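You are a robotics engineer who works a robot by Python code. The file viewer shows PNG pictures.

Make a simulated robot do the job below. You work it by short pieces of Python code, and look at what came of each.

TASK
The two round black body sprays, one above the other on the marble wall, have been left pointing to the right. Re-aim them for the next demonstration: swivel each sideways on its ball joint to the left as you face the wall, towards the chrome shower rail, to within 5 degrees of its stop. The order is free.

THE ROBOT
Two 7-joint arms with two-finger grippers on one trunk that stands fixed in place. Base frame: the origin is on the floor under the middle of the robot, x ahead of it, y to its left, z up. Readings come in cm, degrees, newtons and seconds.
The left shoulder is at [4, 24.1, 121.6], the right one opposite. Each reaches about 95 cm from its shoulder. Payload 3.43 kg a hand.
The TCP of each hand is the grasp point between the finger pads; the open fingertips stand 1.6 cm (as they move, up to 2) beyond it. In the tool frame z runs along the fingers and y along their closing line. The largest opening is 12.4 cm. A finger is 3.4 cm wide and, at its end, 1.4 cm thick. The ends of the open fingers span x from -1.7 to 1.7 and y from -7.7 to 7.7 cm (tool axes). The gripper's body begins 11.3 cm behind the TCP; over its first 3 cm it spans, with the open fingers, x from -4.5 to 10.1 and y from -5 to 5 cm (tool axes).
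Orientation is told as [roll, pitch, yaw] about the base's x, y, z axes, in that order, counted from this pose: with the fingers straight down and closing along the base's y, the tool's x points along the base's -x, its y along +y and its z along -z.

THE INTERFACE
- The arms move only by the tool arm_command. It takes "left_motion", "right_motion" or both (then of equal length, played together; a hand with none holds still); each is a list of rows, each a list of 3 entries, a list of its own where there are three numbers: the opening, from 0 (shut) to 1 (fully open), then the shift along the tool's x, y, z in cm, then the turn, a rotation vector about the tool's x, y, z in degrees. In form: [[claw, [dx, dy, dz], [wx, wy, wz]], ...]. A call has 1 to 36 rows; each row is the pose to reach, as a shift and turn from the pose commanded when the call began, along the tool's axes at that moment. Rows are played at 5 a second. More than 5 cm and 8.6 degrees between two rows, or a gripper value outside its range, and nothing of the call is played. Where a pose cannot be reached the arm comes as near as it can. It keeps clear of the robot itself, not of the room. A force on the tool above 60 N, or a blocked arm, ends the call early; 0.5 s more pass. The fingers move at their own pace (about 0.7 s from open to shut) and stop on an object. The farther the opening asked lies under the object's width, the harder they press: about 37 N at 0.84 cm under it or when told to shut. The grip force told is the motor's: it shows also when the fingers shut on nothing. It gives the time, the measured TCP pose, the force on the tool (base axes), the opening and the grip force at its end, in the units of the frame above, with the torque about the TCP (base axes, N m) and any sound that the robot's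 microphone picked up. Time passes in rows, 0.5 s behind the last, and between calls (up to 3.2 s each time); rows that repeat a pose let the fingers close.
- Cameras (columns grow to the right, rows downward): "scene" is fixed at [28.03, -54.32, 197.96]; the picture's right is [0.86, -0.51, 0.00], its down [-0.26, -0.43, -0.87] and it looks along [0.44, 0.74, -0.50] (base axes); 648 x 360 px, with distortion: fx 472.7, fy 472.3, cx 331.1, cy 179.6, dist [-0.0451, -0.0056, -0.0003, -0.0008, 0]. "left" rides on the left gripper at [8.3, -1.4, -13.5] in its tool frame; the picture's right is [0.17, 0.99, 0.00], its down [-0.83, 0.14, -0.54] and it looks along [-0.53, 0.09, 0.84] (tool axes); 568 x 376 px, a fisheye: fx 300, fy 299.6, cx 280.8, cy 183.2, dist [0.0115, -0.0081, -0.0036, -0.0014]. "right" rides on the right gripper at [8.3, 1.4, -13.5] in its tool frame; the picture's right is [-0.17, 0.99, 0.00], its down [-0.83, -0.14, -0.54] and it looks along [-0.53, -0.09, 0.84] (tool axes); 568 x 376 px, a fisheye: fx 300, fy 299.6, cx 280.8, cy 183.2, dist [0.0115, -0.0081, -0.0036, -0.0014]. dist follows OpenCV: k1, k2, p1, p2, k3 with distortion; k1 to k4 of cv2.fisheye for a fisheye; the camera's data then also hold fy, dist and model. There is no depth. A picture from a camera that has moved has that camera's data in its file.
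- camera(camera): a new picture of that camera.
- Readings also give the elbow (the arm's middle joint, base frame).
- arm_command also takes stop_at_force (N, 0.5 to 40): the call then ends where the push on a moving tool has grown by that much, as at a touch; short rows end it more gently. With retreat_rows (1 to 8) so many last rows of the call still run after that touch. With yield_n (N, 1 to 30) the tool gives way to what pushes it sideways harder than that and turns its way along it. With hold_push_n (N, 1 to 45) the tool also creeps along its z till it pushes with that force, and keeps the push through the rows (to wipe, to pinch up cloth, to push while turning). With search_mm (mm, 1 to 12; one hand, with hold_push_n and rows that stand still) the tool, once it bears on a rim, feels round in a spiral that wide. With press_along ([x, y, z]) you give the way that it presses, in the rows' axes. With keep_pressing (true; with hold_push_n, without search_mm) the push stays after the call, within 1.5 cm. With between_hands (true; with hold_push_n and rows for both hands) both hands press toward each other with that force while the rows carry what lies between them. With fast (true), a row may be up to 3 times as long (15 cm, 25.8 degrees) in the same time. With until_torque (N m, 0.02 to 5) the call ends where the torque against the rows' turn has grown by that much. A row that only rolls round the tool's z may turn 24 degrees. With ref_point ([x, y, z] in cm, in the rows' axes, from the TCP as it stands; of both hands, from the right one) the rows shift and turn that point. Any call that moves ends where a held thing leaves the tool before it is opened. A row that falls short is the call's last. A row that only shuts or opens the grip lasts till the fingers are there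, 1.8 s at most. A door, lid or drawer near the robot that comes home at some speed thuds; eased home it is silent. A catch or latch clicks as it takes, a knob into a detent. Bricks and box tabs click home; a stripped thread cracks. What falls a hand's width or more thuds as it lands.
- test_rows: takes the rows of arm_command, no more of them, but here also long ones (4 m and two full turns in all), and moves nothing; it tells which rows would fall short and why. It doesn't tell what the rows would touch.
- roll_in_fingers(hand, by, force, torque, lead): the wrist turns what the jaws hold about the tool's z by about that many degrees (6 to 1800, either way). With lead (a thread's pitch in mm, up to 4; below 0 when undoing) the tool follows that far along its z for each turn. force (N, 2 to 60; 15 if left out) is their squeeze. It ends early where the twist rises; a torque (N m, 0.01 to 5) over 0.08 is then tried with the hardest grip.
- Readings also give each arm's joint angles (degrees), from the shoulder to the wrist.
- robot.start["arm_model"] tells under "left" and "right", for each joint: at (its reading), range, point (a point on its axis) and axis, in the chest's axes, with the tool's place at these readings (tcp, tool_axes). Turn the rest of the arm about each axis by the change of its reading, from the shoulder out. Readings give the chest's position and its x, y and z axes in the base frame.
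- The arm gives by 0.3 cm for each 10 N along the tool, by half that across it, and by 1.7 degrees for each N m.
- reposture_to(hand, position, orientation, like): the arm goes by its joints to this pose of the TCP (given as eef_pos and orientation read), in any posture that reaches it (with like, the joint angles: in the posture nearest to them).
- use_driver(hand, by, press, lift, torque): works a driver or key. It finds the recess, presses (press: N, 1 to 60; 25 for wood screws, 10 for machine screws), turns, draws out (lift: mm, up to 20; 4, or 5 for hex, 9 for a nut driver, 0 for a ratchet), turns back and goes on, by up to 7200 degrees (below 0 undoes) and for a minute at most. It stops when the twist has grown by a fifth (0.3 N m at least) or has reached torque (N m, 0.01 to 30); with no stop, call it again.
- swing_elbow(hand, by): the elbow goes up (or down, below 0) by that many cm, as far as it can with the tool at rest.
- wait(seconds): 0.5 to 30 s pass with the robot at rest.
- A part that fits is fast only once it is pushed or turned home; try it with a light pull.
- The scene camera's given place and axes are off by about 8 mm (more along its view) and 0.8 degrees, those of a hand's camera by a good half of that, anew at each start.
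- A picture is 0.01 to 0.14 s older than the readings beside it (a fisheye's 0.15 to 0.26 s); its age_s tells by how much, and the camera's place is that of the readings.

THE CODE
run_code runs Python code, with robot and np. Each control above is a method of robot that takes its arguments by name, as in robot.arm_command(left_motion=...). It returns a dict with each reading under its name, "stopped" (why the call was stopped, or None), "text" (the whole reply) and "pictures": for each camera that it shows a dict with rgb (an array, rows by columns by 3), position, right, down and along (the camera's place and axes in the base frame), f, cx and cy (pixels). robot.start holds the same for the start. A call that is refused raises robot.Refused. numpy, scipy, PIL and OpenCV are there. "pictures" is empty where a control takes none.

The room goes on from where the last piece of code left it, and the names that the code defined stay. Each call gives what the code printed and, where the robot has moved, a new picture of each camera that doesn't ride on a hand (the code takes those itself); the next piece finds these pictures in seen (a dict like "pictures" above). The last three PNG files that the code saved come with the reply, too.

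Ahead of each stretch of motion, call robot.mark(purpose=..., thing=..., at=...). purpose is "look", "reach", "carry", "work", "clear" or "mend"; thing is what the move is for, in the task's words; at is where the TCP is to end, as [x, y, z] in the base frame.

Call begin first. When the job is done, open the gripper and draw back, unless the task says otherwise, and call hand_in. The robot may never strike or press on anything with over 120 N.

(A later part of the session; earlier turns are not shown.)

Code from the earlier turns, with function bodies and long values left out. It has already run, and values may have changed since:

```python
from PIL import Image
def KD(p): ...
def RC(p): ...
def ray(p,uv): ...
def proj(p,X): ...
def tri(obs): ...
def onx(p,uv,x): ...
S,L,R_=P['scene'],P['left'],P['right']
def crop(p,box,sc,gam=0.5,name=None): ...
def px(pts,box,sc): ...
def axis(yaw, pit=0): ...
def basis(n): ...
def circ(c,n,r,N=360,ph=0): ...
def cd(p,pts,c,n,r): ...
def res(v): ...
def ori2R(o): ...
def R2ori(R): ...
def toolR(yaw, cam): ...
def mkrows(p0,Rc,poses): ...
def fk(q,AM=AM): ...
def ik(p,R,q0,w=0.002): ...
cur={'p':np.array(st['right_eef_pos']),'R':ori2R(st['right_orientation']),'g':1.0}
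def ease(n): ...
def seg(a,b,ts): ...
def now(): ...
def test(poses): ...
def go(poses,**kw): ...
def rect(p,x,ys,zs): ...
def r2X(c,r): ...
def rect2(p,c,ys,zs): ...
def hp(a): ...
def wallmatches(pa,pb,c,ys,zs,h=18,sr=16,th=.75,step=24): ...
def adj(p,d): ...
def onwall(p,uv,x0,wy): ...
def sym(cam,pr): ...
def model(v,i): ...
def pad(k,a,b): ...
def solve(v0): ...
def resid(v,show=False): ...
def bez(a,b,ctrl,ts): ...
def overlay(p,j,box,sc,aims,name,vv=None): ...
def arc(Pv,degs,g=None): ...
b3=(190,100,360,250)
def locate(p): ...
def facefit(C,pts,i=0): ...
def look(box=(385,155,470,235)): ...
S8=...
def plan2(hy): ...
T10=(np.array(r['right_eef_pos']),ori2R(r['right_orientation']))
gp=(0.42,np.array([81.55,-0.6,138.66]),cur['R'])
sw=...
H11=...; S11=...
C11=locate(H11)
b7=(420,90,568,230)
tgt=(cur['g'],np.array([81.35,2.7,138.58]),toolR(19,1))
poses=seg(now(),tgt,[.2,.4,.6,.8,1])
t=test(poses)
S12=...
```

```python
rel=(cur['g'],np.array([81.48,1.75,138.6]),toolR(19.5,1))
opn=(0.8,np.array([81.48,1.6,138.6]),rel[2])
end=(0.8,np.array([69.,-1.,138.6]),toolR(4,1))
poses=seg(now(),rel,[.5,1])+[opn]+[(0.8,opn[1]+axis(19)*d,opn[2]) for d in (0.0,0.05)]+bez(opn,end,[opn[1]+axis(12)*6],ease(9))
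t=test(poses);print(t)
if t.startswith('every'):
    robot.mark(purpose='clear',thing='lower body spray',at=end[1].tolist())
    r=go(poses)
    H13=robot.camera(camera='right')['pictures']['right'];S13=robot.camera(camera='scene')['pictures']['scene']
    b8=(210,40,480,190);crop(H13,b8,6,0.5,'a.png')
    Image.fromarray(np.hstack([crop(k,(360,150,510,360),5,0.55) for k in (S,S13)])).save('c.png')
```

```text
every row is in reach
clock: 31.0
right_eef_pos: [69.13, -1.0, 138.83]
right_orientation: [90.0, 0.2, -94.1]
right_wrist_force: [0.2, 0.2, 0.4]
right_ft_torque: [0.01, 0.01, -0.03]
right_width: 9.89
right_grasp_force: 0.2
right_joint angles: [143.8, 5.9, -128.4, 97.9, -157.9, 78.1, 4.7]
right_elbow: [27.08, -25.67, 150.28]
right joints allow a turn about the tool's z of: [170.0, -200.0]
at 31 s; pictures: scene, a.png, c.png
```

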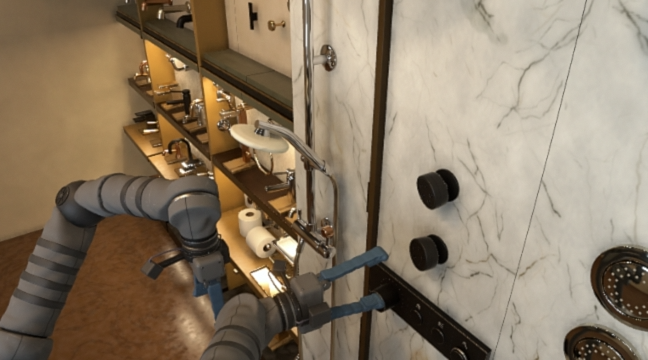

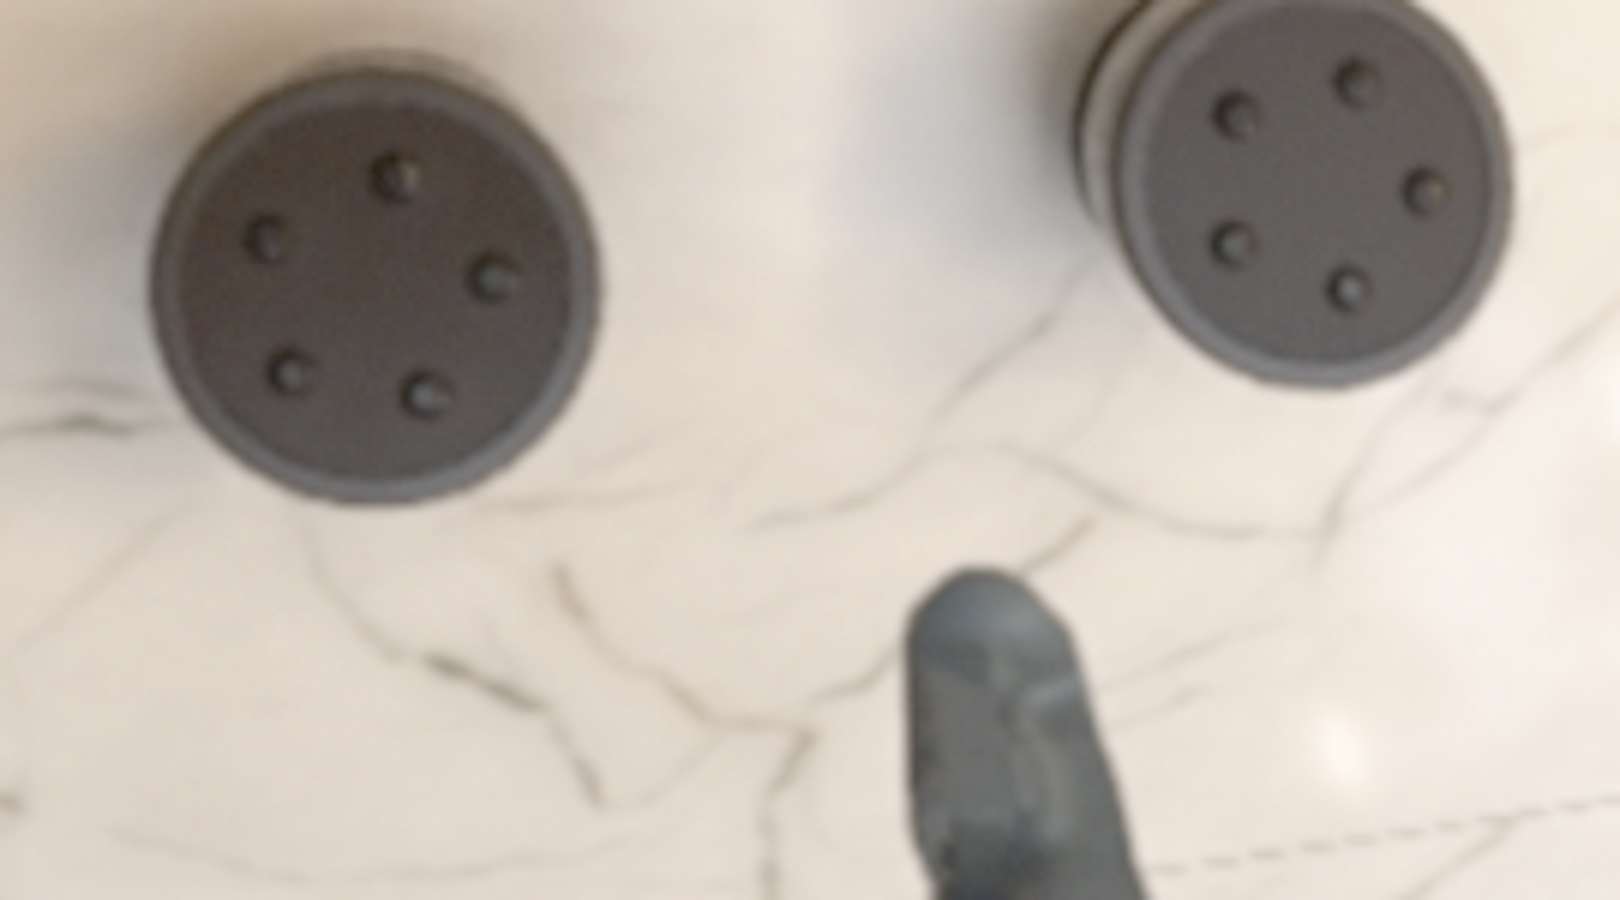

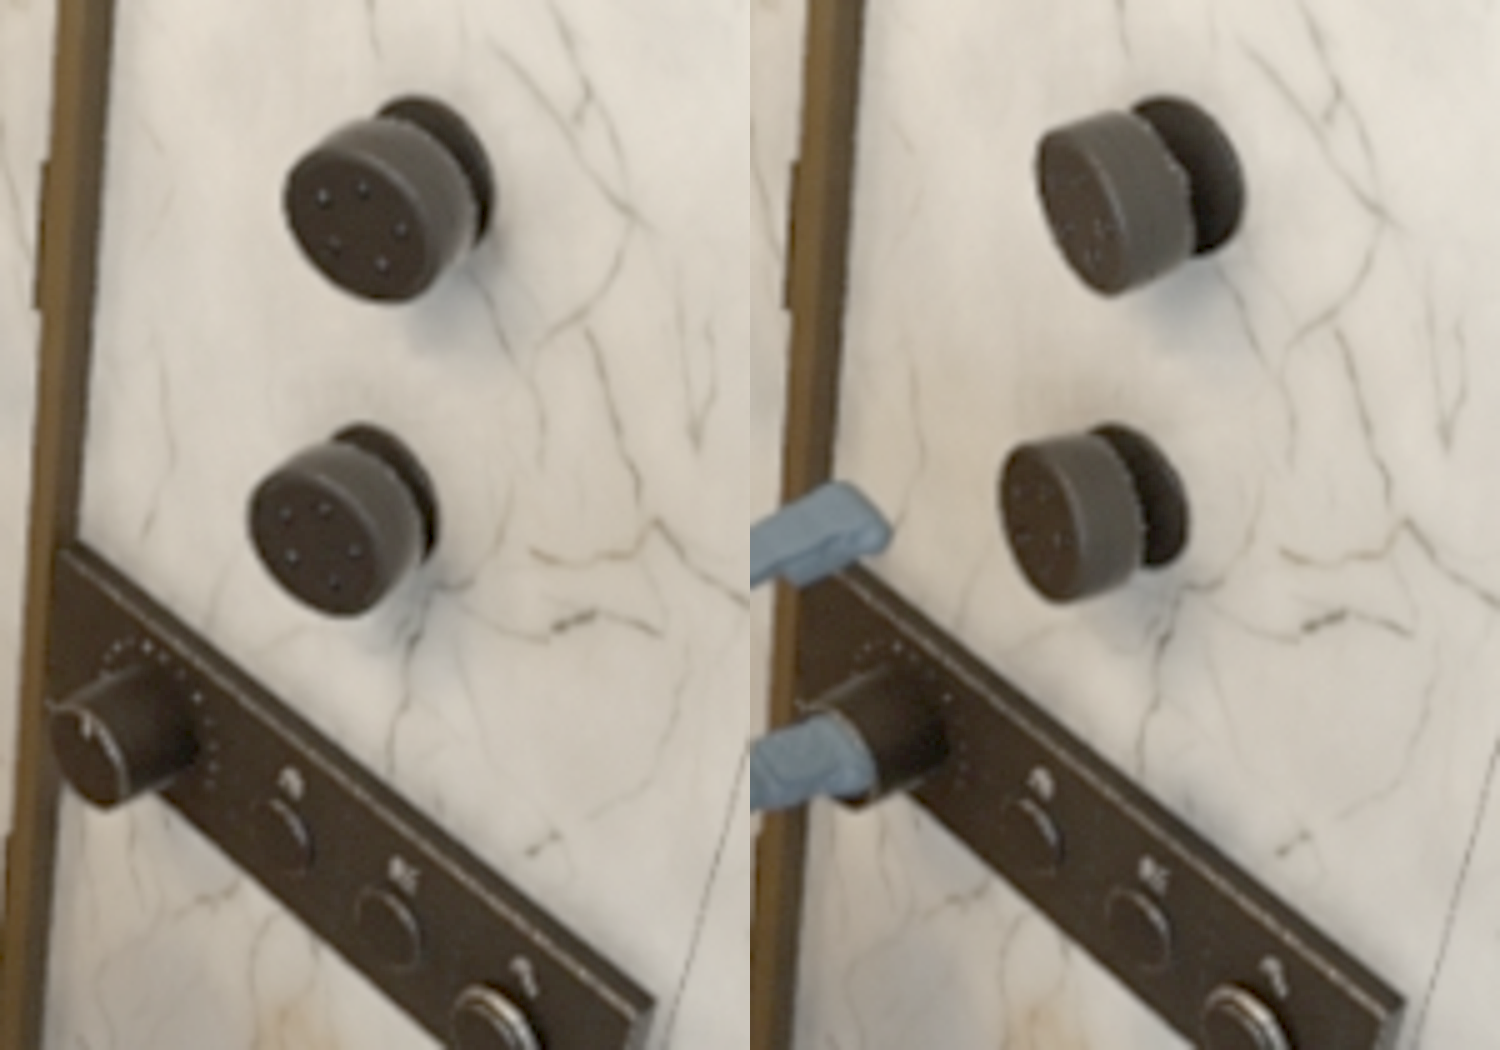

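```python
C13=locate(H13)
facefit(C13,px([(1425,191),(1347,289),(1233,243),(1236,114),(1356,81)],b8,6))
facefit(C13,px([(493,278),(425,395),(290,372),(269,239),(395,177)],b8,6),1)
Image.fromarray(np.vstack([np.hstack([crop(k,(405,160,470,218),9,0.5) for k in (S8,S13)]),np.hstack([crop(k,(398,225,463,283),9,0.5) for k in (S12,S13)])])).save('c.png')
```

```text
locate 181 [-0.23 -0.01 -0.16 -0.03  0.42  0.07] 0.31
face [ 80.81   0.96 152.72   8.56 -10.28   4.56] 0.07
face [ 80.7    0.91 138.46   8.45   1.23   2.09] 0.08
at 31 s; pictures: c.png
```

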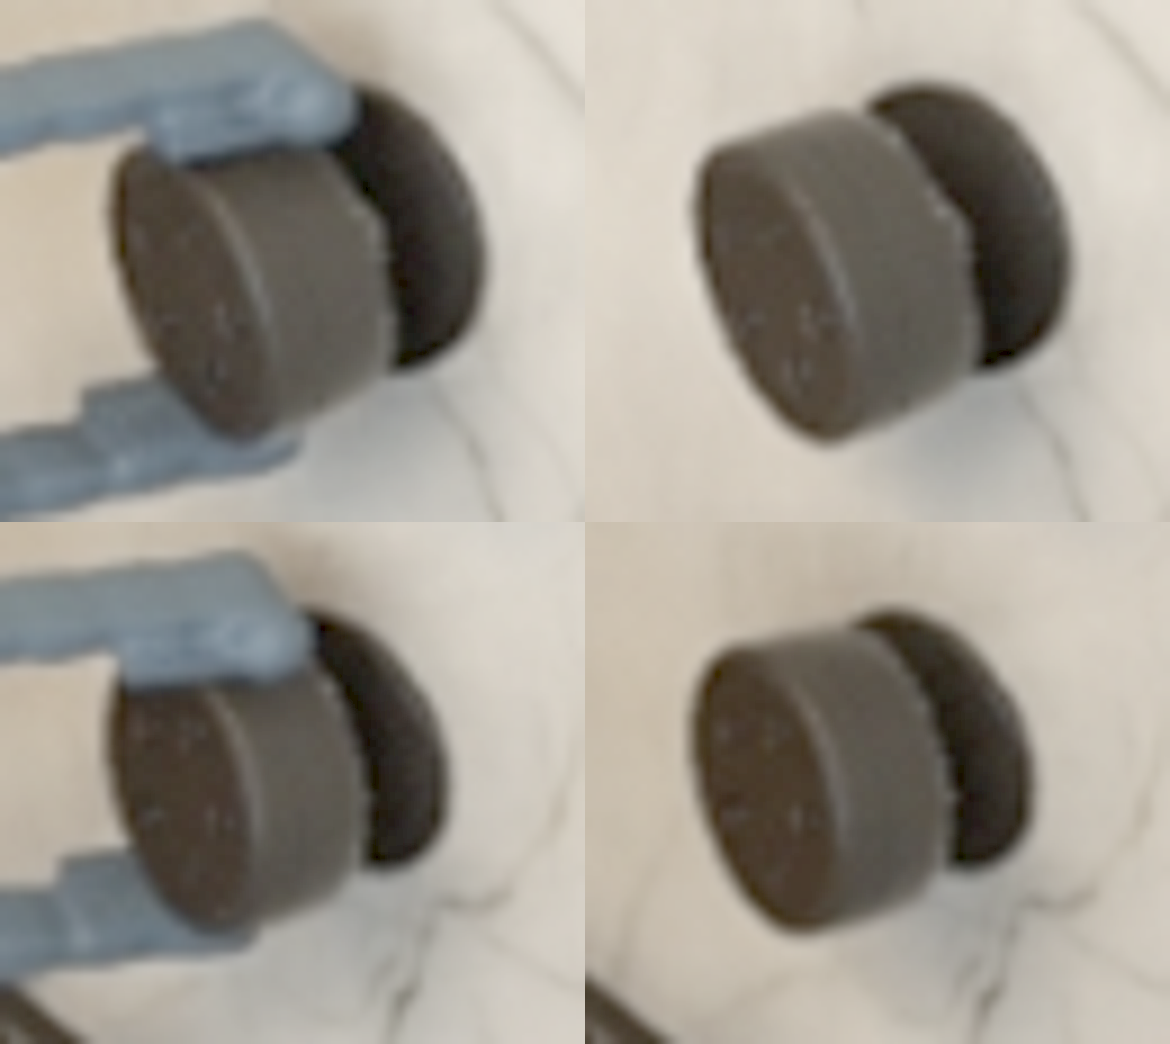

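Request:
hand_in()

```text
Handed in.
```

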